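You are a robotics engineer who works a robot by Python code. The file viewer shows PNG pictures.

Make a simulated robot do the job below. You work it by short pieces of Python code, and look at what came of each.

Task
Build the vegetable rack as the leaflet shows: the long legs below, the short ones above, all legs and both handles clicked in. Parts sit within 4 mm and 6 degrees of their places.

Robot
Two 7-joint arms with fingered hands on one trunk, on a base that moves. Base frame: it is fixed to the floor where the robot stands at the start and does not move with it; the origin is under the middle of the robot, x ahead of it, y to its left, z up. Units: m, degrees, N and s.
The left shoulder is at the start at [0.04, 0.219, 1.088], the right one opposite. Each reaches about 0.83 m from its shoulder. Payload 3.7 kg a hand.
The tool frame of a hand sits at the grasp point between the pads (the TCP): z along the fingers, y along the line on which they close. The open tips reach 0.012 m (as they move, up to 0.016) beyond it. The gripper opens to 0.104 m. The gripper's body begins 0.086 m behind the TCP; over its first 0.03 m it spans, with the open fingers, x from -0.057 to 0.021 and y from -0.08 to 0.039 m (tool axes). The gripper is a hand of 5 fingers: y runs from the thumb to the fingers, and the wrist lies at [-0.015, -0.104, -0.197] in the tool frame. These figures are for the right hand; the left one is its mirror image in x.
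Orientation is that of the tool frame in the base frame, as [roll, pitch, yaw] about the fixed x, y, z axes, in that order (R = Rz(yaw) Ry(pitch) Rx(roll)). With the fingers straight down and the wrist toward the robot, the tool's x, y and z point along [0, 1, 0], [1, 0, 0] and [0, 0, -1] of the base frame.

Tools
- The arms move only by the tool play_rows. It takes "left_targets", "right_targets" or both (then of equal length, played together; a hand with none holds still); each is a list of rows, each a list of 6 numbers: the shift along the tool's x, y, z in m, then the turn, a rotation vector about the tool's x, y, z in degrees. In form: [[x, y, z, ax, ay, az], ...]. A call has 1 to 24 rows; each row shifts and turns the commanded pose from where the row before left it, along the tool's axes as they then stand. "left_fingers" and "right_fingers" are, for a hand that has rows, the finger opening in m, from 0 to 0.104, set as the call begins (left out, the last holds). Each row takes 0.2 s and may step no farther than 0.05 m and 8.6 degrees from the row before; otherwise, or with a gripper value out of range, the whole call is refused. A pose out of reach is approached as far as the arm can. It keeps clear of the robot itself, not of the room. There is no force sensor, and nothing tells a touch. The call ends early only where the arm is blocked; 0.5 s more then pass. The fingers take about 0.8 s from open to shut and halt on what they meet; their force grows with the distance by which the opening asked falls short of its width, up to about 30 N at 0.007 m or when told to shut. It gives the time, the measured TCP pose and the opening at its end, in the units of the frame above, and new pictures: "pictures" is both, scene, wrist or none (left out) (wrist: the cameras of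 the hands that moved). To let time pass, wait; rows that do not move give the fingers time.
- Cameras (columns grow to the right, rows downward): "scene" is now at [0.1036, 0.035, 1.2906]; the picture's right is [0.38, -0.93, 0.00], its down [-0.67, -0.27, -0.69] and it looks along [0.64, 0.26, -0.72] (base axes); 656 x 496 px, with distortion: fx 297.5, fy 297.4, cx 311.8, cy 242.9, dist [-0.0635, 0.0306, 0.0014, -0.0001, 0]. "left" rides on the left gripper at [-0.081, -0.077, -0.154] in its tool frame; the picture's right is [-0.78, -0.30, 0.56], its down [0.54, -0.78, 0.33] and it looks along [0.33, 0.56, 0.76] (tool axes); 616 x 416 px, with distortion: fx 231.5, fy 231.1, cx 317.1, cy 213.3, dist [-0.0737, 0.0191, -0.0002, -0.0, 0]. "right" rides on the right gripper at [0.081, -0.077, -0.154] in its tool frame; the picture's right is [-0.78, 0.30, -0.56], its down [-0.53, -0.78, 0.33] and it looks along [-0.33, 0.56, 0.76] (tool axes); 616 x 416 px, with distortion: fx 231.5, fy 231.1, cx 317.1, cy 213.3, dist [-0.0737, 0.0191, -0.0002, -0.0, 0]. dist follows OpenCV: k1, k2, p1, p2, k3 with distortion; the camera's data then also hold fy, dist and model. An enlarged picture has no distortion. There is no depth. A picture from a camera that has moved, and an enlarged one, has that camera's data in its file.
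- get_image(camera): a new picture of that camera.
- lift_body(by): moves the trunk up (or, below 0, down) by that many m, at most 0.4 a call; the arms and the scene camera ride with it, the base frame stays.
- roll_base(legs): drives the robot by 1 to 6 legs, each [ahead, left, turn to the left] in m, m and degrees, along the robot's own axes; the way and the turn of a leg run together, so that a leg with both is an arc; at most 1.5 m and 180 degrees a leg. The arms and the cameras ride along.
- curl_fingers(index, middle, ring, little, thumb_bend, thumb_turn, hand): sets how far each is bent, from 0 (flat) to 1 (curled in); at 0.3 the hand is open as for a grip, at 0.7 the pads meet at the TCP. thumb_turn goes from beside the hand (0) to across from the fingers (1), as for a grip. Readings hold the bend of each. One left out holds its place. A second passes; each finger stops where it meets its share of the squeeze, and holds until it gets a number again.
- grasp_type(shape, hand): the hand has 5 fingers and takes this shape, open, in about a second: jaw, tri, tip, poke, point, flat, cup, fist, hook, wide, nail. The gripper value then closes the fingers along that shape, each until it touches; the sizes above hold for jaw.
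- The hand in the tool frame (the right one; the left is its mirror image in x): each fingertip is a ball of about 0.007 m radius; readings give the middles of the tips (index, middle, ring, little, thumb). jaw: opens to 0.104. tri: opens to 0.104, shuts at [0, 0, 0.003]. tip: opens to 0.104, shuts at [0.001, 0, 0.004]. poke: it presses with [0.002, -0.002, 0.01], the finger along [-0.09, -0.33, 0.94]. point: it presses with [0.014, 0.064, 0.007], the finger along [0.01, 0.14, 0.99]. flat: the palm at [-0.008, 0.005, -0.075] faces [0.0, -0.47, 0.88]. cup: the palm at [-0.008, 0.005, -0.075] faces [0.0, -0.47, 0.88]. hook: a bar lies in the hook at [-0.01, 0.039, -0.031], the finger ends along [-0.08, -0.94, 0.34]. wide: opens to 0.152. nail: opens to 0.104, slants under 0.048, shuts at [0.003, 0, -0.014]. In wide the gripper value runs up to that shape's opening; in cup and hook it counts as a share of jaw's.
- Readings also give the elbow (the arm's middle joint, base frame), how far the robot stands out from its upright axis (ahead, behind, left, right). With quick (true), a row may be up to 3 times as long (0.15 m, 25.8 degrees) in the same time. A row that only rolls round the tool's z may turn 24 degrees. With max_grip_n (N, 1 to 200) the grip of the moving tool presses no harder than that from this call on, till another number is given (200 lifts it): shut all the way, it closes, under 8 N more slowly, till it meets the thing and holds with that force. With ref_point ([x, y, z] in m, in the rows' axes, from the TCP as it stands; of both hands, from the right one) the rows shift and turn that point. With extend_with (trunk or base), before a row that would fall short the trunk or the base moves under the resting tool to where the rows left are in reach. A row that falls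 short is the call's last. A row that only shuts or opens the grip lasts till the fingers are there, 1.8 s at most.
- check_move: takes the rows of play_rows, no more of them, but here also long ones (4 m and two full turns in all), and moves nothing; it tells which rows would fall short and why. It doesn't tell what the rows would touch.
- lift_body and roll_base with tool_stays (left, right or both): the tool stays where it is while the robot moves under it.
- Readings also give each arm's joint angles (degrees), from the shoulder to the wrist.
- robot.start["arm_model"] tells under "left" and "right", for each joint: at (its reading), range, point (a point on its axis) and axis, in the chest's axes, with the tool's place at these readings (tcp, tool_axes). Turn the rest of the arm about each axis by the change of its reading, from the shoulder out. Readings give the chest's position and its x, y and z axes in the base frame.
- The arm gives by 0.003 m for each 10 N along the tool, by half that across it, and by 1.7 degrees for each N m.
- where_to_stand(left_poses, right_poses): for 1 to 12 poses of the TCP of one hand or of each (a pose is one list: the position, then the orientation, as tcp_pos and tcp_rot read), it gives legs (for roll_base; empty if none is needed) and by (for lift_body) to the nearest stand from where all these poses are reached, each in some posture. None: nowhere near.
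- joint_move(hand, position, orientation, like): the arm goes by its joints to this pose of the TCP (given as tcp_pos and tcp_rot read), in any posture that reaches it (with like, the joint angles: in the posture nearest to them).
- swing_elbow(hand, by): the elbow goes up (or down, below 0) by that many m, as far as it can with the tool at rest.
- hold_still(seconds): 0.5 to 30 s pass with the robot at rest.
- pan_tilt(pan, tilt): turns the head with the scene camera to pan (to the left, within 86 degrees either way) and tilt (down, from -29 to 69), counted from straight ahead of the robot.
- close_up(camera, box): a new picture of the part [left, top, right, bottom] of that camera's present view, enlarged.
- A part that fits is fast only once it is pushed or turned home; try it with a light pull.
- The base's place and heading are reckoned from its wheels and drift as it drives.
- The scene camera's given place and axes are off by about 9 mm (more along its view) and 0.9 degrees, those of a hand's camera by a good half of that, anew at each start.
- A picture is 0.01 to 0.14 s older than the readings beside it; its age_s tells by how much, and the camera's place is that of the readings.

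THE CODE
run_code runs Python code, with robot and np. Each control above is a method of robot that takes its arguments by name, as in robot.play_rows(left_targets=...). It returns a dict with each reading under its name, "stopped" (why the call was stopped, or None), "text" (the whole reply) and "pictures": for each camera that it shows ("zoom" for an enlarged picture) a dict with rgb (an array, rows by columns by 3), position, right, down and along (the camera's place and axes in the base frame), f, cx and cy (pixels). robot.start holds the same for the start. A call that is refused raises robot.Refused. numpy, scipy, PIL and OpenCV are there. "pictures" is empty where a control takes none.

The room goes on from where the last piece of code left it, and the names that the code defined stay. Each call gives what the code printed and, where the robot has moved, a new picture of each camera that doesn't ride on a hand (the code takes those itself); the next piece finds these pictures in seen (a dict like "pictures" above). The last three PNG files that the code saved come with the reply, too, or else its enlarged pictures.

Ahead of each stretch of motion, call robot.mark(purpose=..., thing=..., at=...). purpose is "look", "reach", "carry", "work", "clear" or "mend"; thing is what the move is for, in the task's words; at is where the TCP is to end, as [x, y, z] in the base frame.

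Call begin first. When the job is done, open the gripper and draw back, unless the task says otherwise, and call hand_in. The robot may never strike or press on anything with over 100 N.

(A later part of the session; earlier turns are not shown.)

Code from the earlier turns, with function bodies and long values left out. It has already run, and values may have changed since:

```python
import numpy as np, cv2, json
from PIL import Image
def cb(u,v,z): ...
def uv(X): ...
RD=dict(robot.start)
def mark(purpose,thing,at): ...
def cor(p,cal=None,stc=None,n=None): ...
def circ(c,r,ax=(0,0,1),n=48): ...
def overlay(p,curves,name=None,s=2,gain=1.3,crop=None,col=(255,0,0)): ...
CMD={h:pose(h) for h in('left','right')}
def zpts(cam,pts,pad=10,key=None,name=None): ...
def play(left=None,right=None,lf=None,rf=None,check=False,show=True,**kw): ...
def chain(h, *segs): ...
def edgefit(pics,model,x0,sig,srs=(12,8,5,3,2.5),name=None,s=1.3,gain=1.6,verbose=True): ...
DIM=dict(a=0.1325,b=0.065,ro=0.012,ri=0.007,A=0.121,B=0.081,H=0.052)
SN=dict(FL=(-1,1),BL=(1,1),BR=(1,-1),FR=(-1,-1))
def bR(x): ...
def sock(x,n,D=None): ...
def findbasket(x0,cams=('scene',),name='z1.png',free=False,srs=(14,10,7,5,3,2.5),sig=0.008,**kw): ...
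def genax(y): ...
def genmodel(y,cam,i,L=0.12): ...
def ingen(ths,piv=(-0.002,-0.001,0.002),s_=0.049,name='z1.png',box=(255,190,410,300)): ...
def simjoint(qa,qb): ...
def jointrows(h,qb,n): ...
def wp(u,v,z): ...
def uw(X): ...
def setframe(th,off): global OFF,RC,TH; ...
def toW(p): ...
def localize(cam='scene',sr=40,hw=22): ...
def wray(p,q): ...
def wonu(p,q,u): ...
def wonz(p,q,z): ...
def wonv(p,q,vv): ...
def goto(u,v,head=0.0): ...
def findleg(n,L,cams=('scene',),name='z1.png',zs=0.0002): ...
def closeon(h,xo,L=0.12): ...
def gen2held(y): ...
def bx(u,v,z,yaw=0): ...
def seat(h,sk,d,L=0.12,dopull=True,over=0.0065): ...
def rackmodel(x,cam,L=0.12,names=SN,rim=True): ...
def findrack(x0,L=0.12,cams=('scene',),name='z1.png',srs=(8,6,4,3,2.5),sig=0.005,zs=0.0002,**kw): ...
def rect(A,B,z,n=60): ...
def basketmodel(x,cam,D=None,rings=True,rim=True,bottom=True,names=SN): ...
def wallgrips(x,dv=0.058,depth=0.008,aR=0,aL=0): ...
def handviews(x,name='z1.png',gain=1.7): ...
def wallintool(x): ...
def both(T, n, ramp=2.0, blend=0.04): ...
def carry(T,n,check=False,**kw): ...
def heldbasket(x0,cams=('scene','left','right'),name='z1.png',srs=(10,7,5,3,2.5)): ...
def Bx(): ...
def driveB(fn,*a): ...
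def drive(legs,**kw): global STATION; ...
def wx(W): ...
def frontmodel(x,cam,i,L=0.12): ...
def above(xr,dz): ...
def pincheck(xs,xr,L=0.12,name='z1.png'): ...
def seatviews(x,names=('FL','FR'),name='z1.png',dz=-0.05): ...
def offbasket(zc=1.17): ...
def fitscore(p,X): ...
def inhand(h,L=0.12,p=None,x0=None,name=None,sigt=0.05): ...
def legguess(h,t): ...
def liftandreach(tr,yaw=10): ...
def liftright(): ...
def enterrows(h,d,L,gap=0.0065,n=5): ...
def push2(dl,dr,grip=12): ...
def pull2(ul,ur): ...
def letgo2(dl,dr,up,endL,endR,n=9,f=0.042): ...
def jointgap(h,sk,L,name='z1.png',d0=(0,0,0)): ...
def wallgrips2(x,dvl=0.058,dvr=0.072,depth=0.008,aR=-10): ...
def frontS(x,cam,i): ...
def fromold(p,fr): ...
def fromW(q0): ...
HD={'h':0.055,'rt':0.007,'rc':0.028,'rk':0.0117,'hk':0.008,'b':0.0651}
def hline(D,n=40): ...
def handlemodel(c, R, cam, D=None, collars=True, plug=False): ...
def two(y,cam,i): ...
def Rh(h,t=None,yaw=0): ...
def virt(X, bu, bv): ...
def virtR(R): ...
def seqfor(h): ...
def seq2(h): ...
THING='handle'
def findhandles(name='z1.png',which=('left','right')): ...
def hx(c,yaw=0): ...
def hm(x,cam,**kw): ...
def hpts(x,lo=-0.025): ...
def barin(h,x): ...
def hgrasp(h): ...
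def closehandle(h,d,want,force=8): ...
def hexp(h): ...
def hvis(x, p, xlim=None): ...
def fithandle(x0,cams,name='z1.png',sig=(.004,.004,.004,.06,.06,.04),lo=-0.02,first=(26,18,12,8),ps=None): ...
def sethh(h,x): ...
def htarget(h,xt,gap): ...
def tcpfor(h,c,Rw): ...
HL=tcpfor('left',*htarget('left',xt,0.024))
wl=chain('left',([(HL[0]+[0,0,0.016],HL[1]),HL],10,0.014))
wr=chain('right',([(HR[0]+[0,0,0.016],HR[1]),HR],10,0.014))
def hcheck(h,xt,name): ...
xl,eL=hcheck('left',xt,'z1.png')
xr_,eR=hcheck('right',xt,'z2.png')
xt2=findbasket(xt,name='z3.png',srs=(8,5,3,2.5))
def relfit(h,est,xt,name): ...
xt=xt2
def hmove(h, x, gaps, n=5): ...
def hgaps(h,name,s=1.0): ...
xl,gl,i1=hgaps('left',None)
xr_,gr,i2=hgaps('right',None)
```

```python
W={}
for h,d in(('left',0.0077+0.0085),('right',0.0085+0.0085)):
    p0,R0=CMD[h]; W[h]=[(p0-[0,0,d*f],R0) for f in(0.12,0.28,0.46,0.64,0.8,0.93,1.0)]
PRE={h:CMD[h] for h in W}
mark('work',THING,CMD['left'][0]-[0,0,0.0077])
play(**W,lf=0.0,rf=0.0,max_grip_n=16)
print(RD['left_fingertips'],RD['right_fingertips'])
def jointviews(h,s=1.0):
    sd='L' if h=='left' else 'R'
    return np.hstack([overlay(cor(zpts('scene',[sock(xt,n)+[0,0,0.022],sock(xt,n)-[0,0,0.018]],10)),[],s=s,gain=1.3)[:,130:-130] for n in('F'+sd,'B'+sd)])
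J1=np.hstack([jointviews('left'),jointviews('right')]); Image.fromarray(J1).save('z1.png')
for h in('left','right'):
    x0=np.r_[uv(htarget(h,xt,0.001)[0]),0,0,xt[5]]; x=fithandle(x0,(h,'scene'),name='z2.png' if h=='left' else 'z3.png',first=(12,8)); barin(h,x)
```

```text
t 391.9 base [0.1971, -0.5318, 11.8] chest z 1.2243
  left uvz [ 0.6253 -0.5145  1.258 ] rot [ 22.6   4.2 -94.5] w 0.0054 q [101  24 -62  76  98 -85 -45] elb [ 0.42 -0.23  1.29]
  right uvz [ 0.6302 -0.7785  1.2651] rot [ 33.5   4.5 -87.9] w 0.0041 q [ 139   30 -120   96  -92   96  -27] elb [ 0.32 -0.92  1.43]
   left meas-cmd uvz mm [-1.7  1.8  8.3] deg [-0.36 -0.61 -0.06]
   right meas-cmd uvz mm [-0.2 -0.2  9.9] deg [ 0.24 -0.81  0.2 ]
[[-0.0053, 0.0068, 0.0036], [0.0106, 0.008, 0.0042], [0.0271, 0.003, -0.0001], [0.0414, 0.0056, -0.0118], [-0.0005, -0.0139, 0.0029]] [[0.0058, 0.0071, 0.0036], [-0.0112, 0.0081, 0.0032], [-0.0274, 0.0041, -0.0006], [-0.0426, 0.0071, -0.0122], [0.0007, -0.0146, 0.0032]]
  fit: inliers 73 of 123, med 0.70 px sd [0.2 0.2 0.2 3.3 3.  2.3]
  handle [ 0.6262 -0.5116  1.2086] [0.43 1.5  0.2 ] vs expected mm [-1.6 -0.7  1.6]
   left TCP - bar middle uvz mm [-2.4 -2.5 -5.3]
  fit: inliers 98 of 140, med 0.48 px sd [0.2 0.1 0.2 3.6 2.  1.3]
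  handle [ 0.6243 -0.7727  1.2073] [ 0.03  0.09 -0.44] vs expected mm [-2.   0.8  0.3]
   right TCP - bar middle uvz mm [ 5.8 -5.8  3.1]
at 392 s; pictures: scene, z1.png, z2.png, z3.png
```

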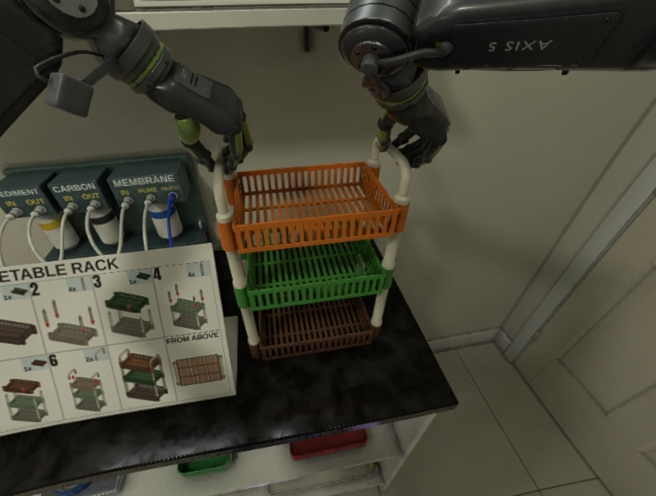

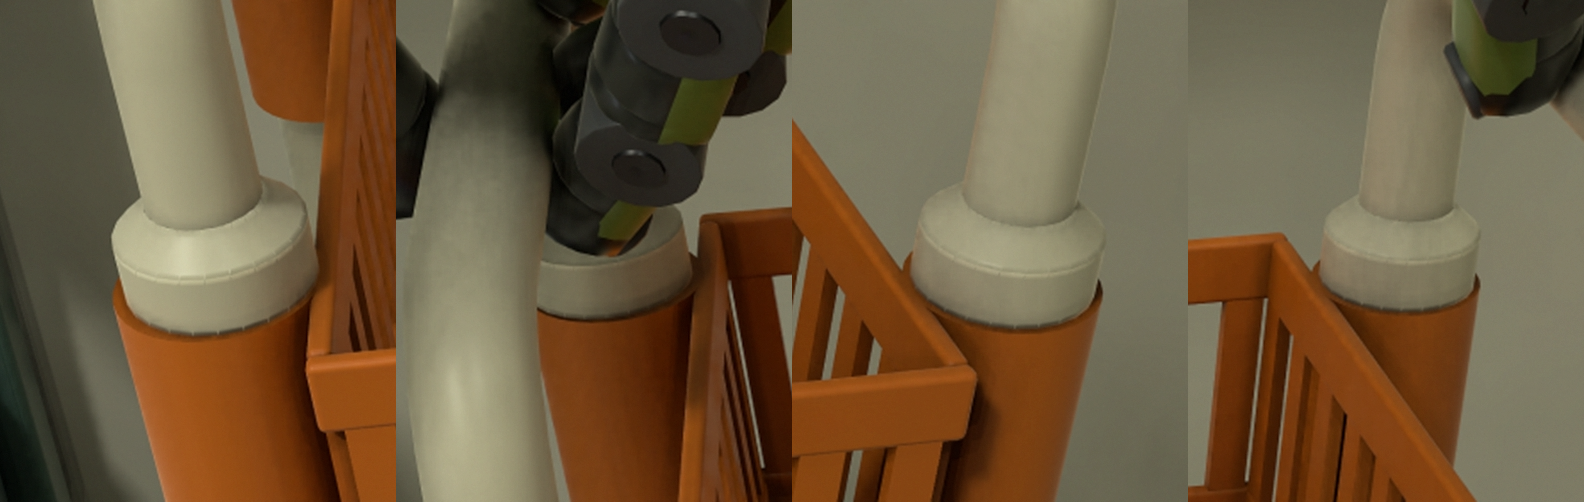

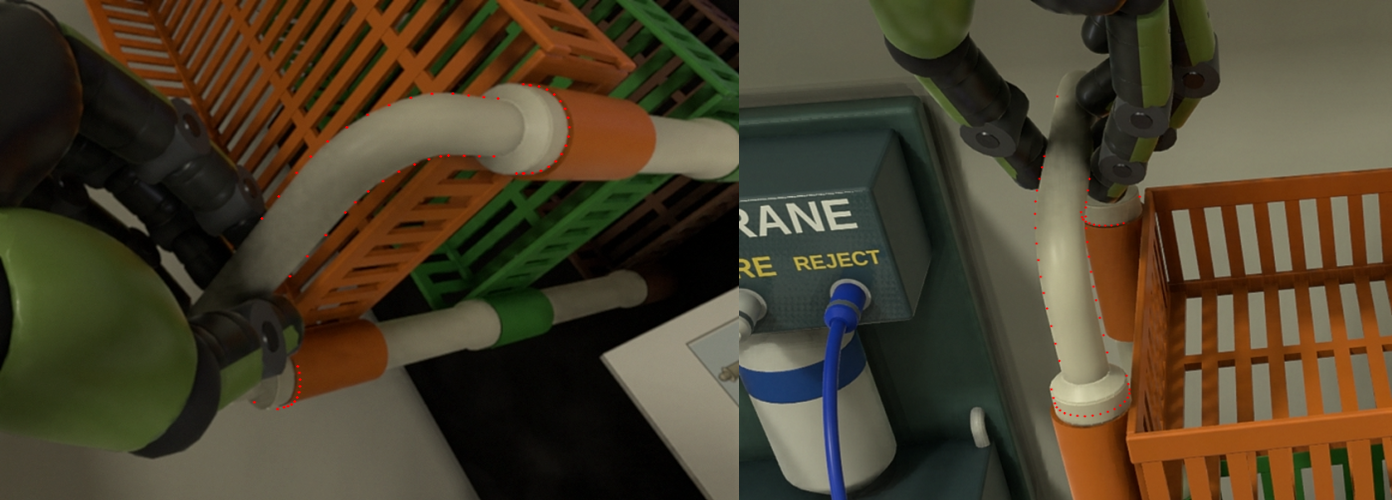

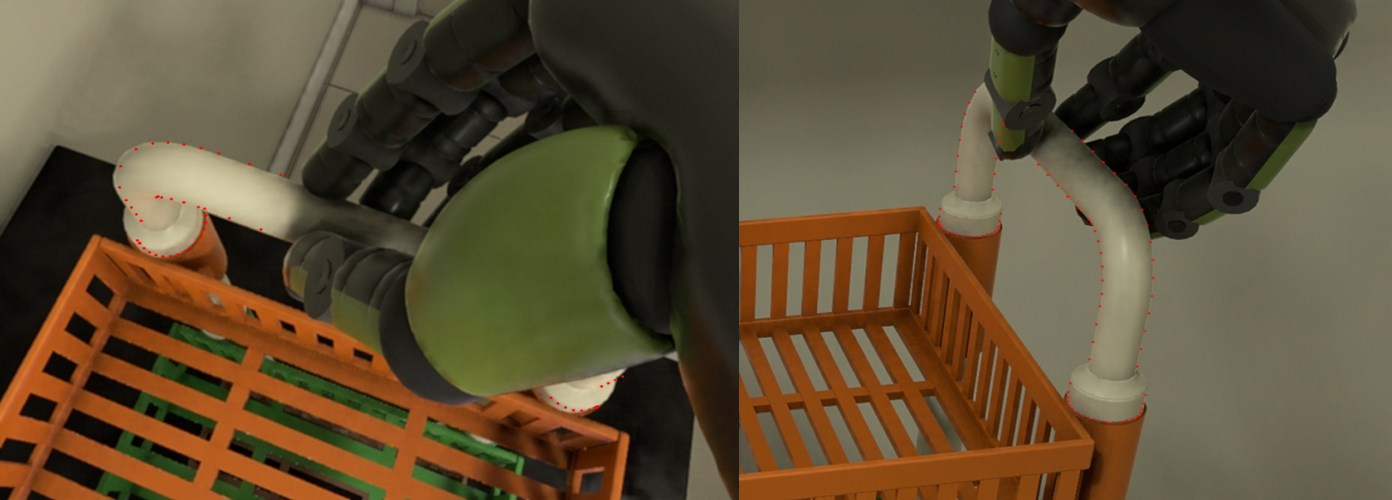

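```python
W={}
for h,d in(('left',0.0083+0.004),('right',0.0095+0.004)):
    p0,R0=CMD[h]; W[h]=[(p0+[0,0,d*f],R0) for f in(0.25,0.55,0.85,1.0)]
play(**W,show=False)
J2=np.hstack([jointviews('left'),jointviews('right')]); Image.fromarray(np.vstack([J1[120:],J2[120:]])).save('z1.png')
xp=findbasket(xt,free=True,name='z2.png',srs=(12,8,5,3,2.5)); print(np.round((xp-xt)*1e3,1))
```

```text
left meas-cmd uvz mm [-0.3  0.7  0.1] deg [0.19 0.13 0.13]
   right meas-cmd uvz mm [ 2.8 -0.5  0.1] deg [0.   0.09 0.33]
  fit: inliers 168 of 282, med 0.47 px sd [0.3 0.1 0.2 1.5 1.5 1.8]
  basket [ 0.6277 -0.6422  1.2084] [ 0.13  1.14 -0.56]
[ 0.6  0.1  2.5  2.3 19.9 -3.9]
at 394 s; pictures: scene, z1.png, z2.png
```

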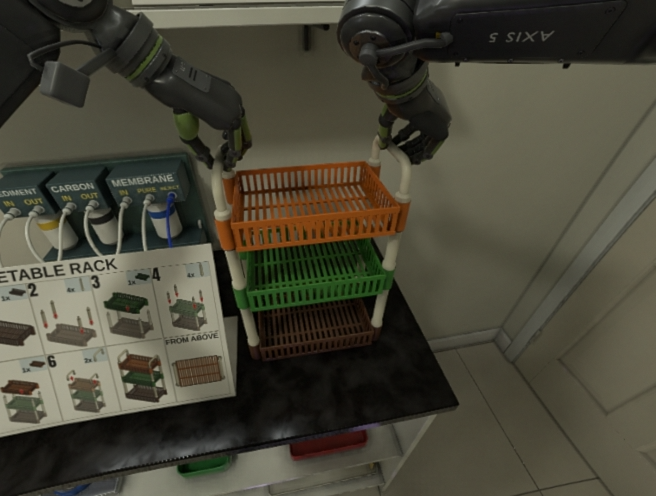

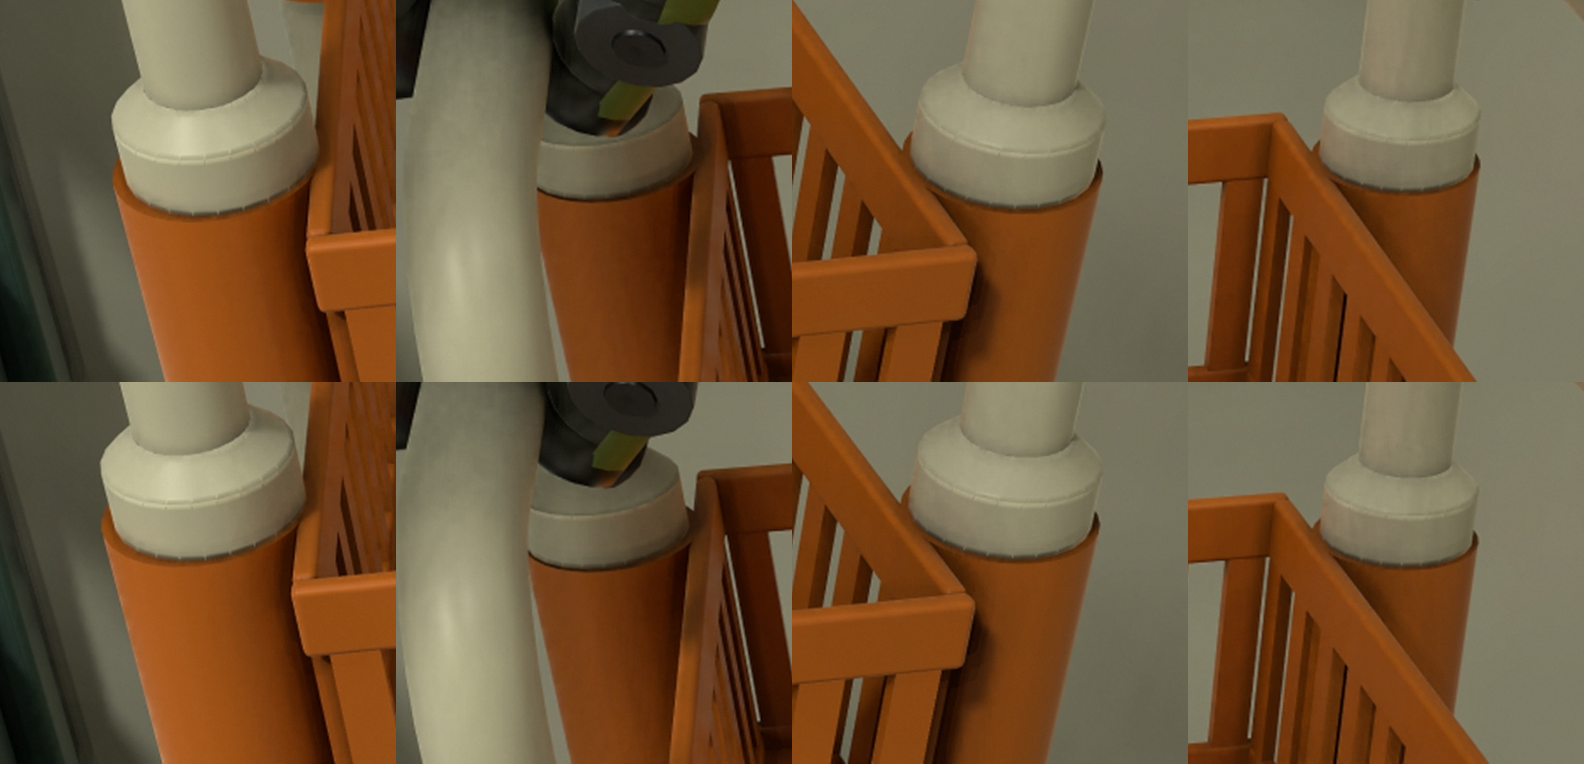

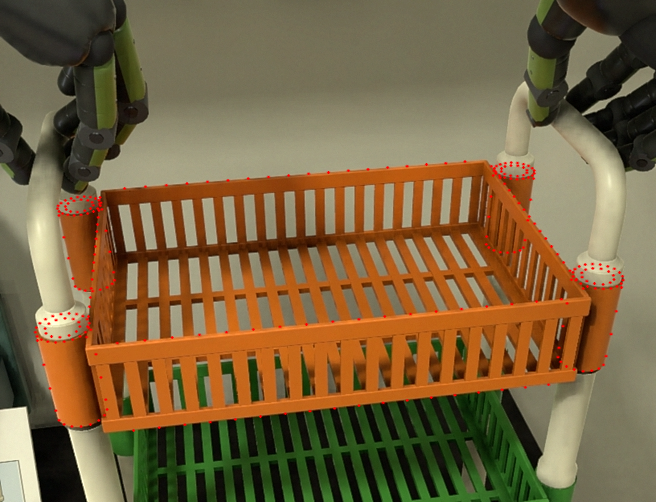

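```python
W={}
for h,d in(('left',0.0055),('right',0.005)):
    p0,R0=CMD[h]; W[h]=[(p0-[0,0,d*f],R0) for f in(0.55,1.0)]
play(**W,show=False)
xp=findbasket(xt,free=True,name=None,srs=(12,8,5,3,2.5)); print(np.round((xp-xt)*1e3,1))
pl,Rl=CMD['left']; pr,Rr=CMD['right']
wl=chain('left',3,([(pl+cb(-0.016,0,0.046),Rl),(wp(0.44,-0.34,1.315),Rh('left',18,15))],10,0.014))
wr=chain('right',3,([(pr+cb(-0.02,0,0.044),Rr),(wp(0.455,-0.87,1.315),Rh('right',26,35))],10,0.014))
r=play(wl,wr,check=True)
print(np.round([uw(p) for p,R in wr],3))
```

```text
left meas-cmd uvz mm [-0.9  0.4  3.1] deg [-0.12 -0.14  0.01]
   right meas-cmd uvz mm [1.  0.1 1.7] deg [ 0.09 -0.11  0.19]
  fit: inliers 171 of 282, med 0.53 px sd [0.3 0.1 0.2 1.6 1.6 1.8]
  basket [ 0.6278 -0.6422  1.2062] [-0.04  0.01 -0.52]
[ 0.7  0.1  0.2 -0.7  0.1 -3.1]
every row is in reach
left fingertips at the last pose, as now bent (base frame): [[0.544, -0.279, 1.309], [0.559, -0.272, 1.314], [0.569, -0.26, 1.323], [0.579, -0.258, 1.339], [0.538, -0.257, 1.312]]
right fingertips at the last pose, as now bent (base frame): [[0.678, -0.786, 1.314], [0.668, -0.798, 1.307], [0.655, -0.808, 1.303], [0.644, -0.823, 1.307], [0.659, -0.776, 1.311]]
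[[ 0.591 -0.744  1.264]
 [ 0.591 -0.744  1.264]
 [ 0.591 -0.744  1.264]
 [ 0.588 -0.744  1.272]
 [ 0.578 -0.744  1.292]
 [ 0.565 -0.751  1.308]
 [ 0.547 -0.77   1.309]
 [ 0.53  -0.789  1.31 ]
 [ 0.512 -0.808  1.311]
 [ 0.494 -0.828  1.313]
 [ 0.476 -0.847  1.314]
 [ 0.461 -0.863  1.315]
 [ 0.455 -0.87   1.315]]
at 394 s; pictures: scene, 950_zoom.png
```

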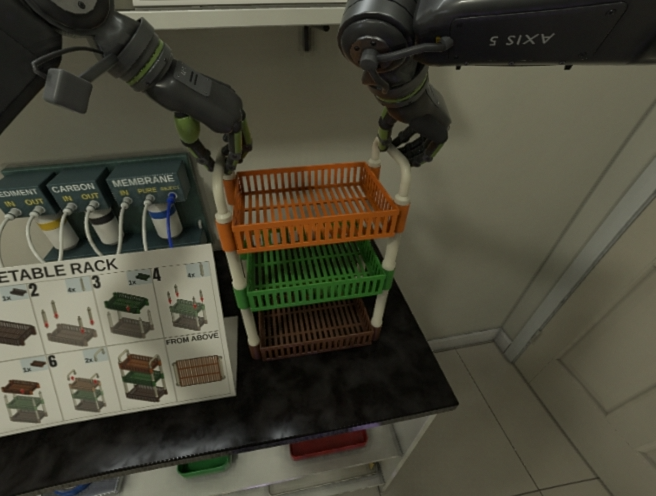

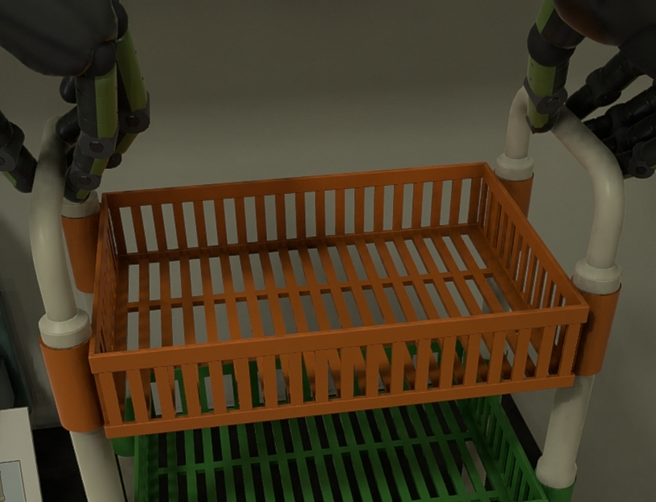

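```python
mark('clear',THING,wl[-1][0])
play(wl,wr,lf=0.05,rf=0.05)
xo3=findbasket(xt,free=True,name=None,srs=(8,5,3,2.5))
xg3=findbasket(np.r_[xt[:2],1.0716,0,0,xt[5]],free=True,name=None,srs=(8,5,3,2.5),rings=False)
p=zpts('scene',[sock(xt,n)+[0,0,dz] for n in SN for dz in(0.075,-0.36)],8); overlay(p,[],'z1.png',s=2,gain=1.5)
J3=np.hstack([jointviews('left'),jointviews('right')]); Image.fromarray(J3).save('z2.png')
for h in('left','right'):
    x0=np.r_[uv(htarget(h,xo3,0.0)[0]),0,0,xo3[5]]; x=fithandle(x0,('scene',),name=None,first=(8,5),sig=(.001,.002,.002,.03,.03,.02))
```

```text
t 398.7 base [0.1971, -0.5318, 11.8] chest z 1.2268
  left uvz [ 0.48   -0.3748  1.3129] rot [ 18.    0.1 -75.2] w 0.0499 q [106  53 -52 107 111 -94 -16] elb [ 0.32 -0.1   1.3 ]
  right uvz [ 0.4974 -0.9047  1.3143] rot [ 25.9  -0.2 -54.8] w 0.0493 q [ 156   70 -110  116  -94  101  -79] elb [ 0.19 -1.07  1.34]
   left meas-cmd uvz mm [ 1.  -0.1 -2.1] deg [ 0.09  0.02 -0.21]
   right meas-cmd uvz mm [ 3.5 -0.  -0.7] deg [-0.2  -0.02  0.17]
  fit: inliers 169 of 282, med 0.53 px sd [0.3 0.1 0.2 1.6 1.6 1.8]
  basket [ 0.6279 -0.6422  1.2061] [-0.08 -0.03 -0.5 ]
  fit: inliers 74 of 90, med 0.23 px sd [0.6 0.2 0.5 5.4 2.7 4.7]
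  basket [ 0.627  -0.6423  1.0721] [ 0.19 -0.57 -0.34]
  fit: inliers 84 of 95, med 0.31 px sd [0.9 0.2 0.5 3.7 2.5 1.5]
  handle [ 0.6284 -0.5113  1.2068] [-0.05 -0.07  0.02] vs expected mm [-0.7 -0.4  0.9]
  fit: inliers 95 of 102, med 0.28 px sd [0.7 0.3 0.4 4.1 2.2 1.6]
  handle [ 0.6255 -0.7729  1.2071] [ 0.03  0.05 -0.52] vs expected mm [-1.3  0.6  0.8]
at 399 s; pictures: scene, z1.png, z2.png
```

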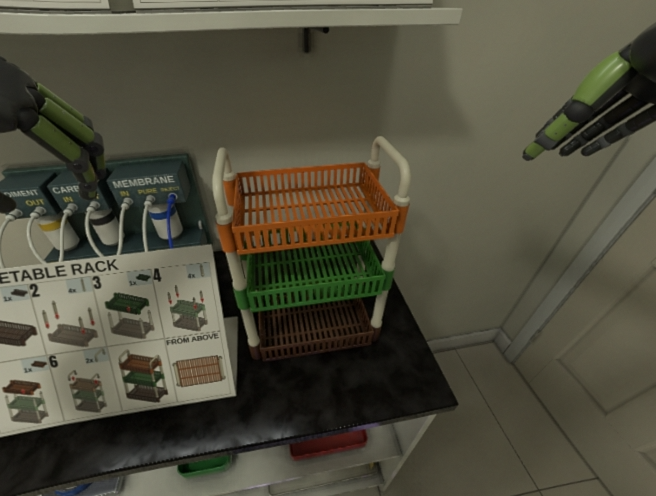

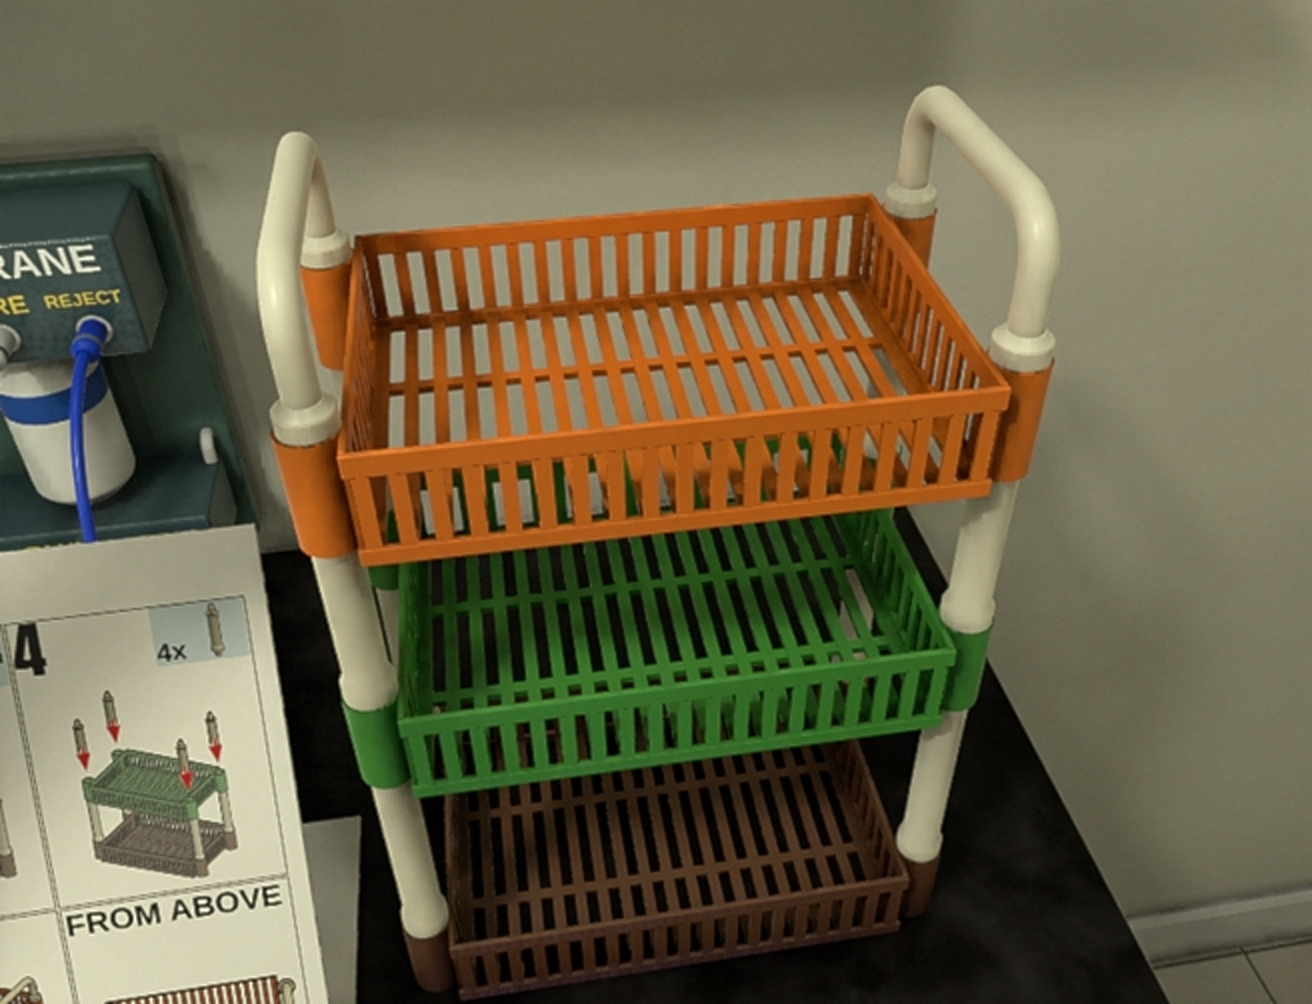

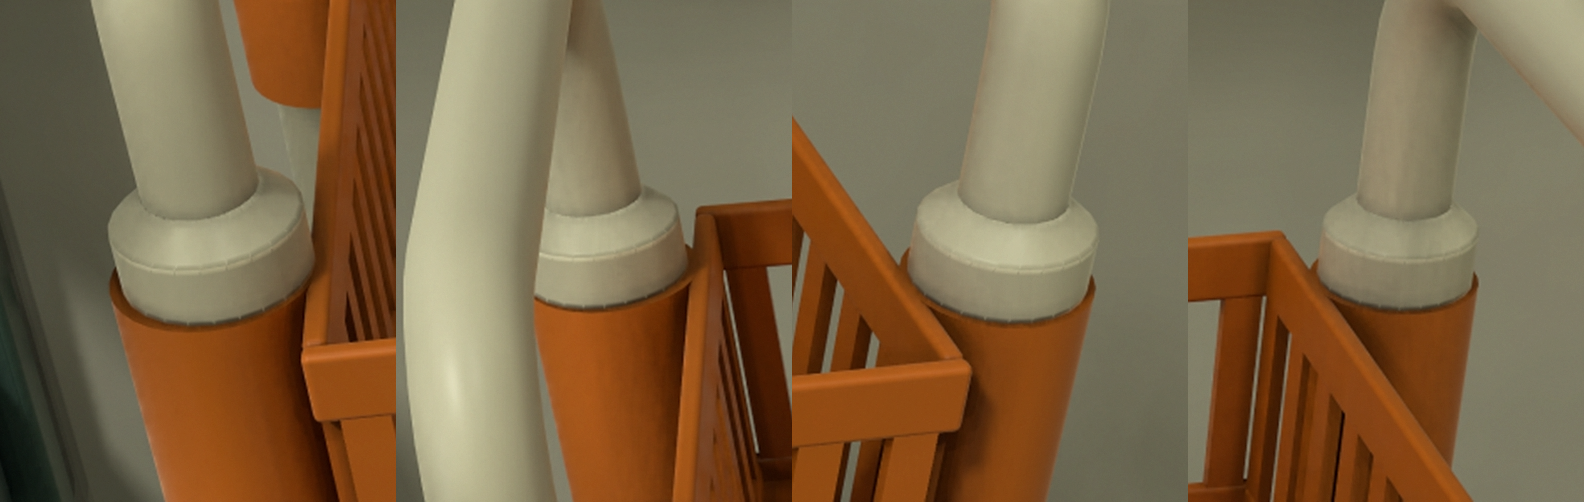

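```python
outs=[]
for dz in(-0.16,-0.33):
    for n in('FL','FR'):
        c=sock(xt,n)+[0,0,dz]; outs.append(overlay(zpts('scene',[c+[0,0,0.05],c-[0,0,0.05]],6),[],s=1,gain=1.5)[:,130:-130])
Image.fromarray(np.hstack(outs)).save('z1.png')
p=robot.close_up(camera='scene',box=[100,325,235,415])['pictures']['zoom']; a=np.clip(p['rgb']*1.4,0,255).astype(np.uint8)
pl=robot.get_image(camera='left')['pictures']['left']['rgb']; pr=robot.get_image(camera='right')['pictures']['right']['rgb']
Image.fromarray(a).save('z2.png'); Image.fromarray(np.clip(np.hstack([pl,pr])*1.4,0,255).astype(np.uint8)).save('z3.png')
```

```text
at 399 s; pictures: z1.png, z2.png, z3.png
```

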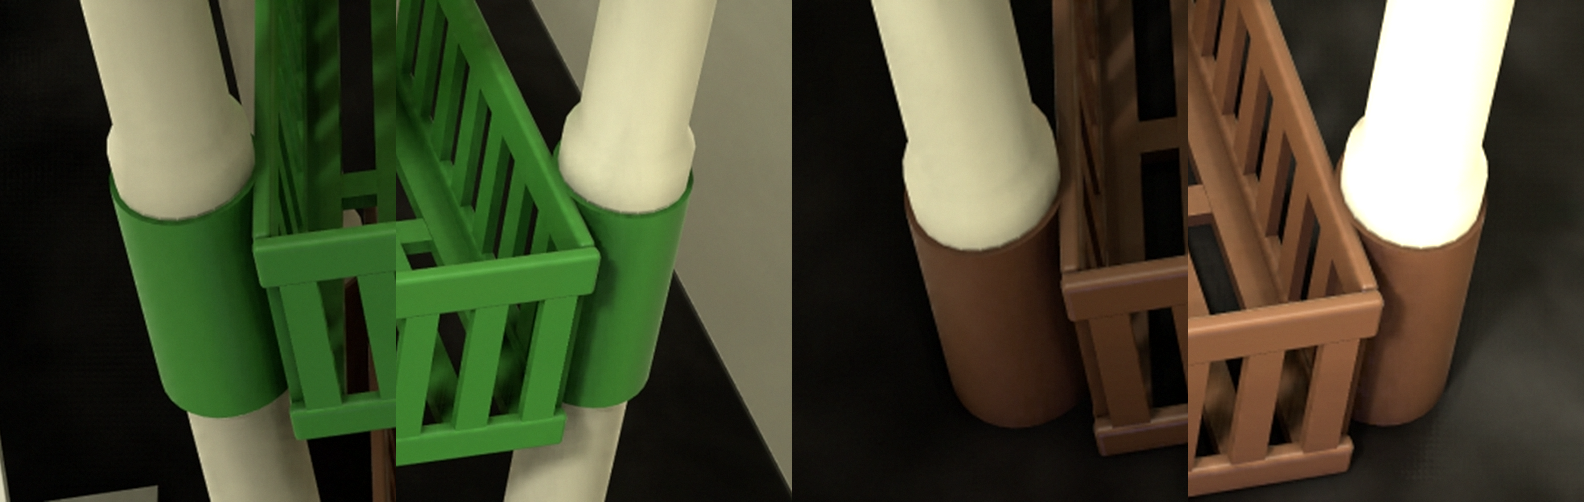

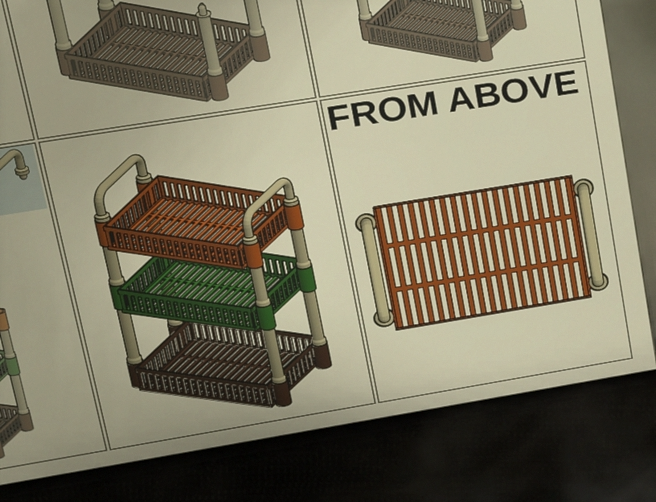

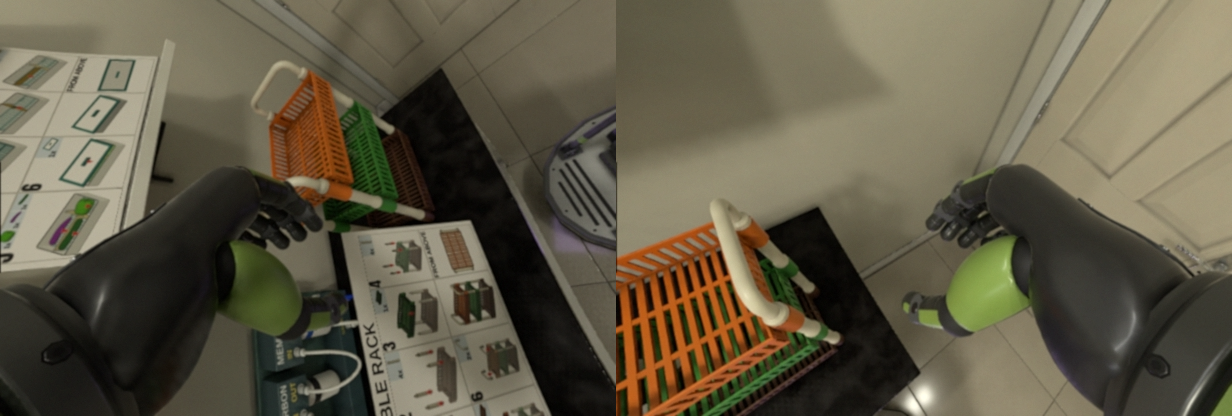

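Request:
hand_in()

```text
Handed in.
```

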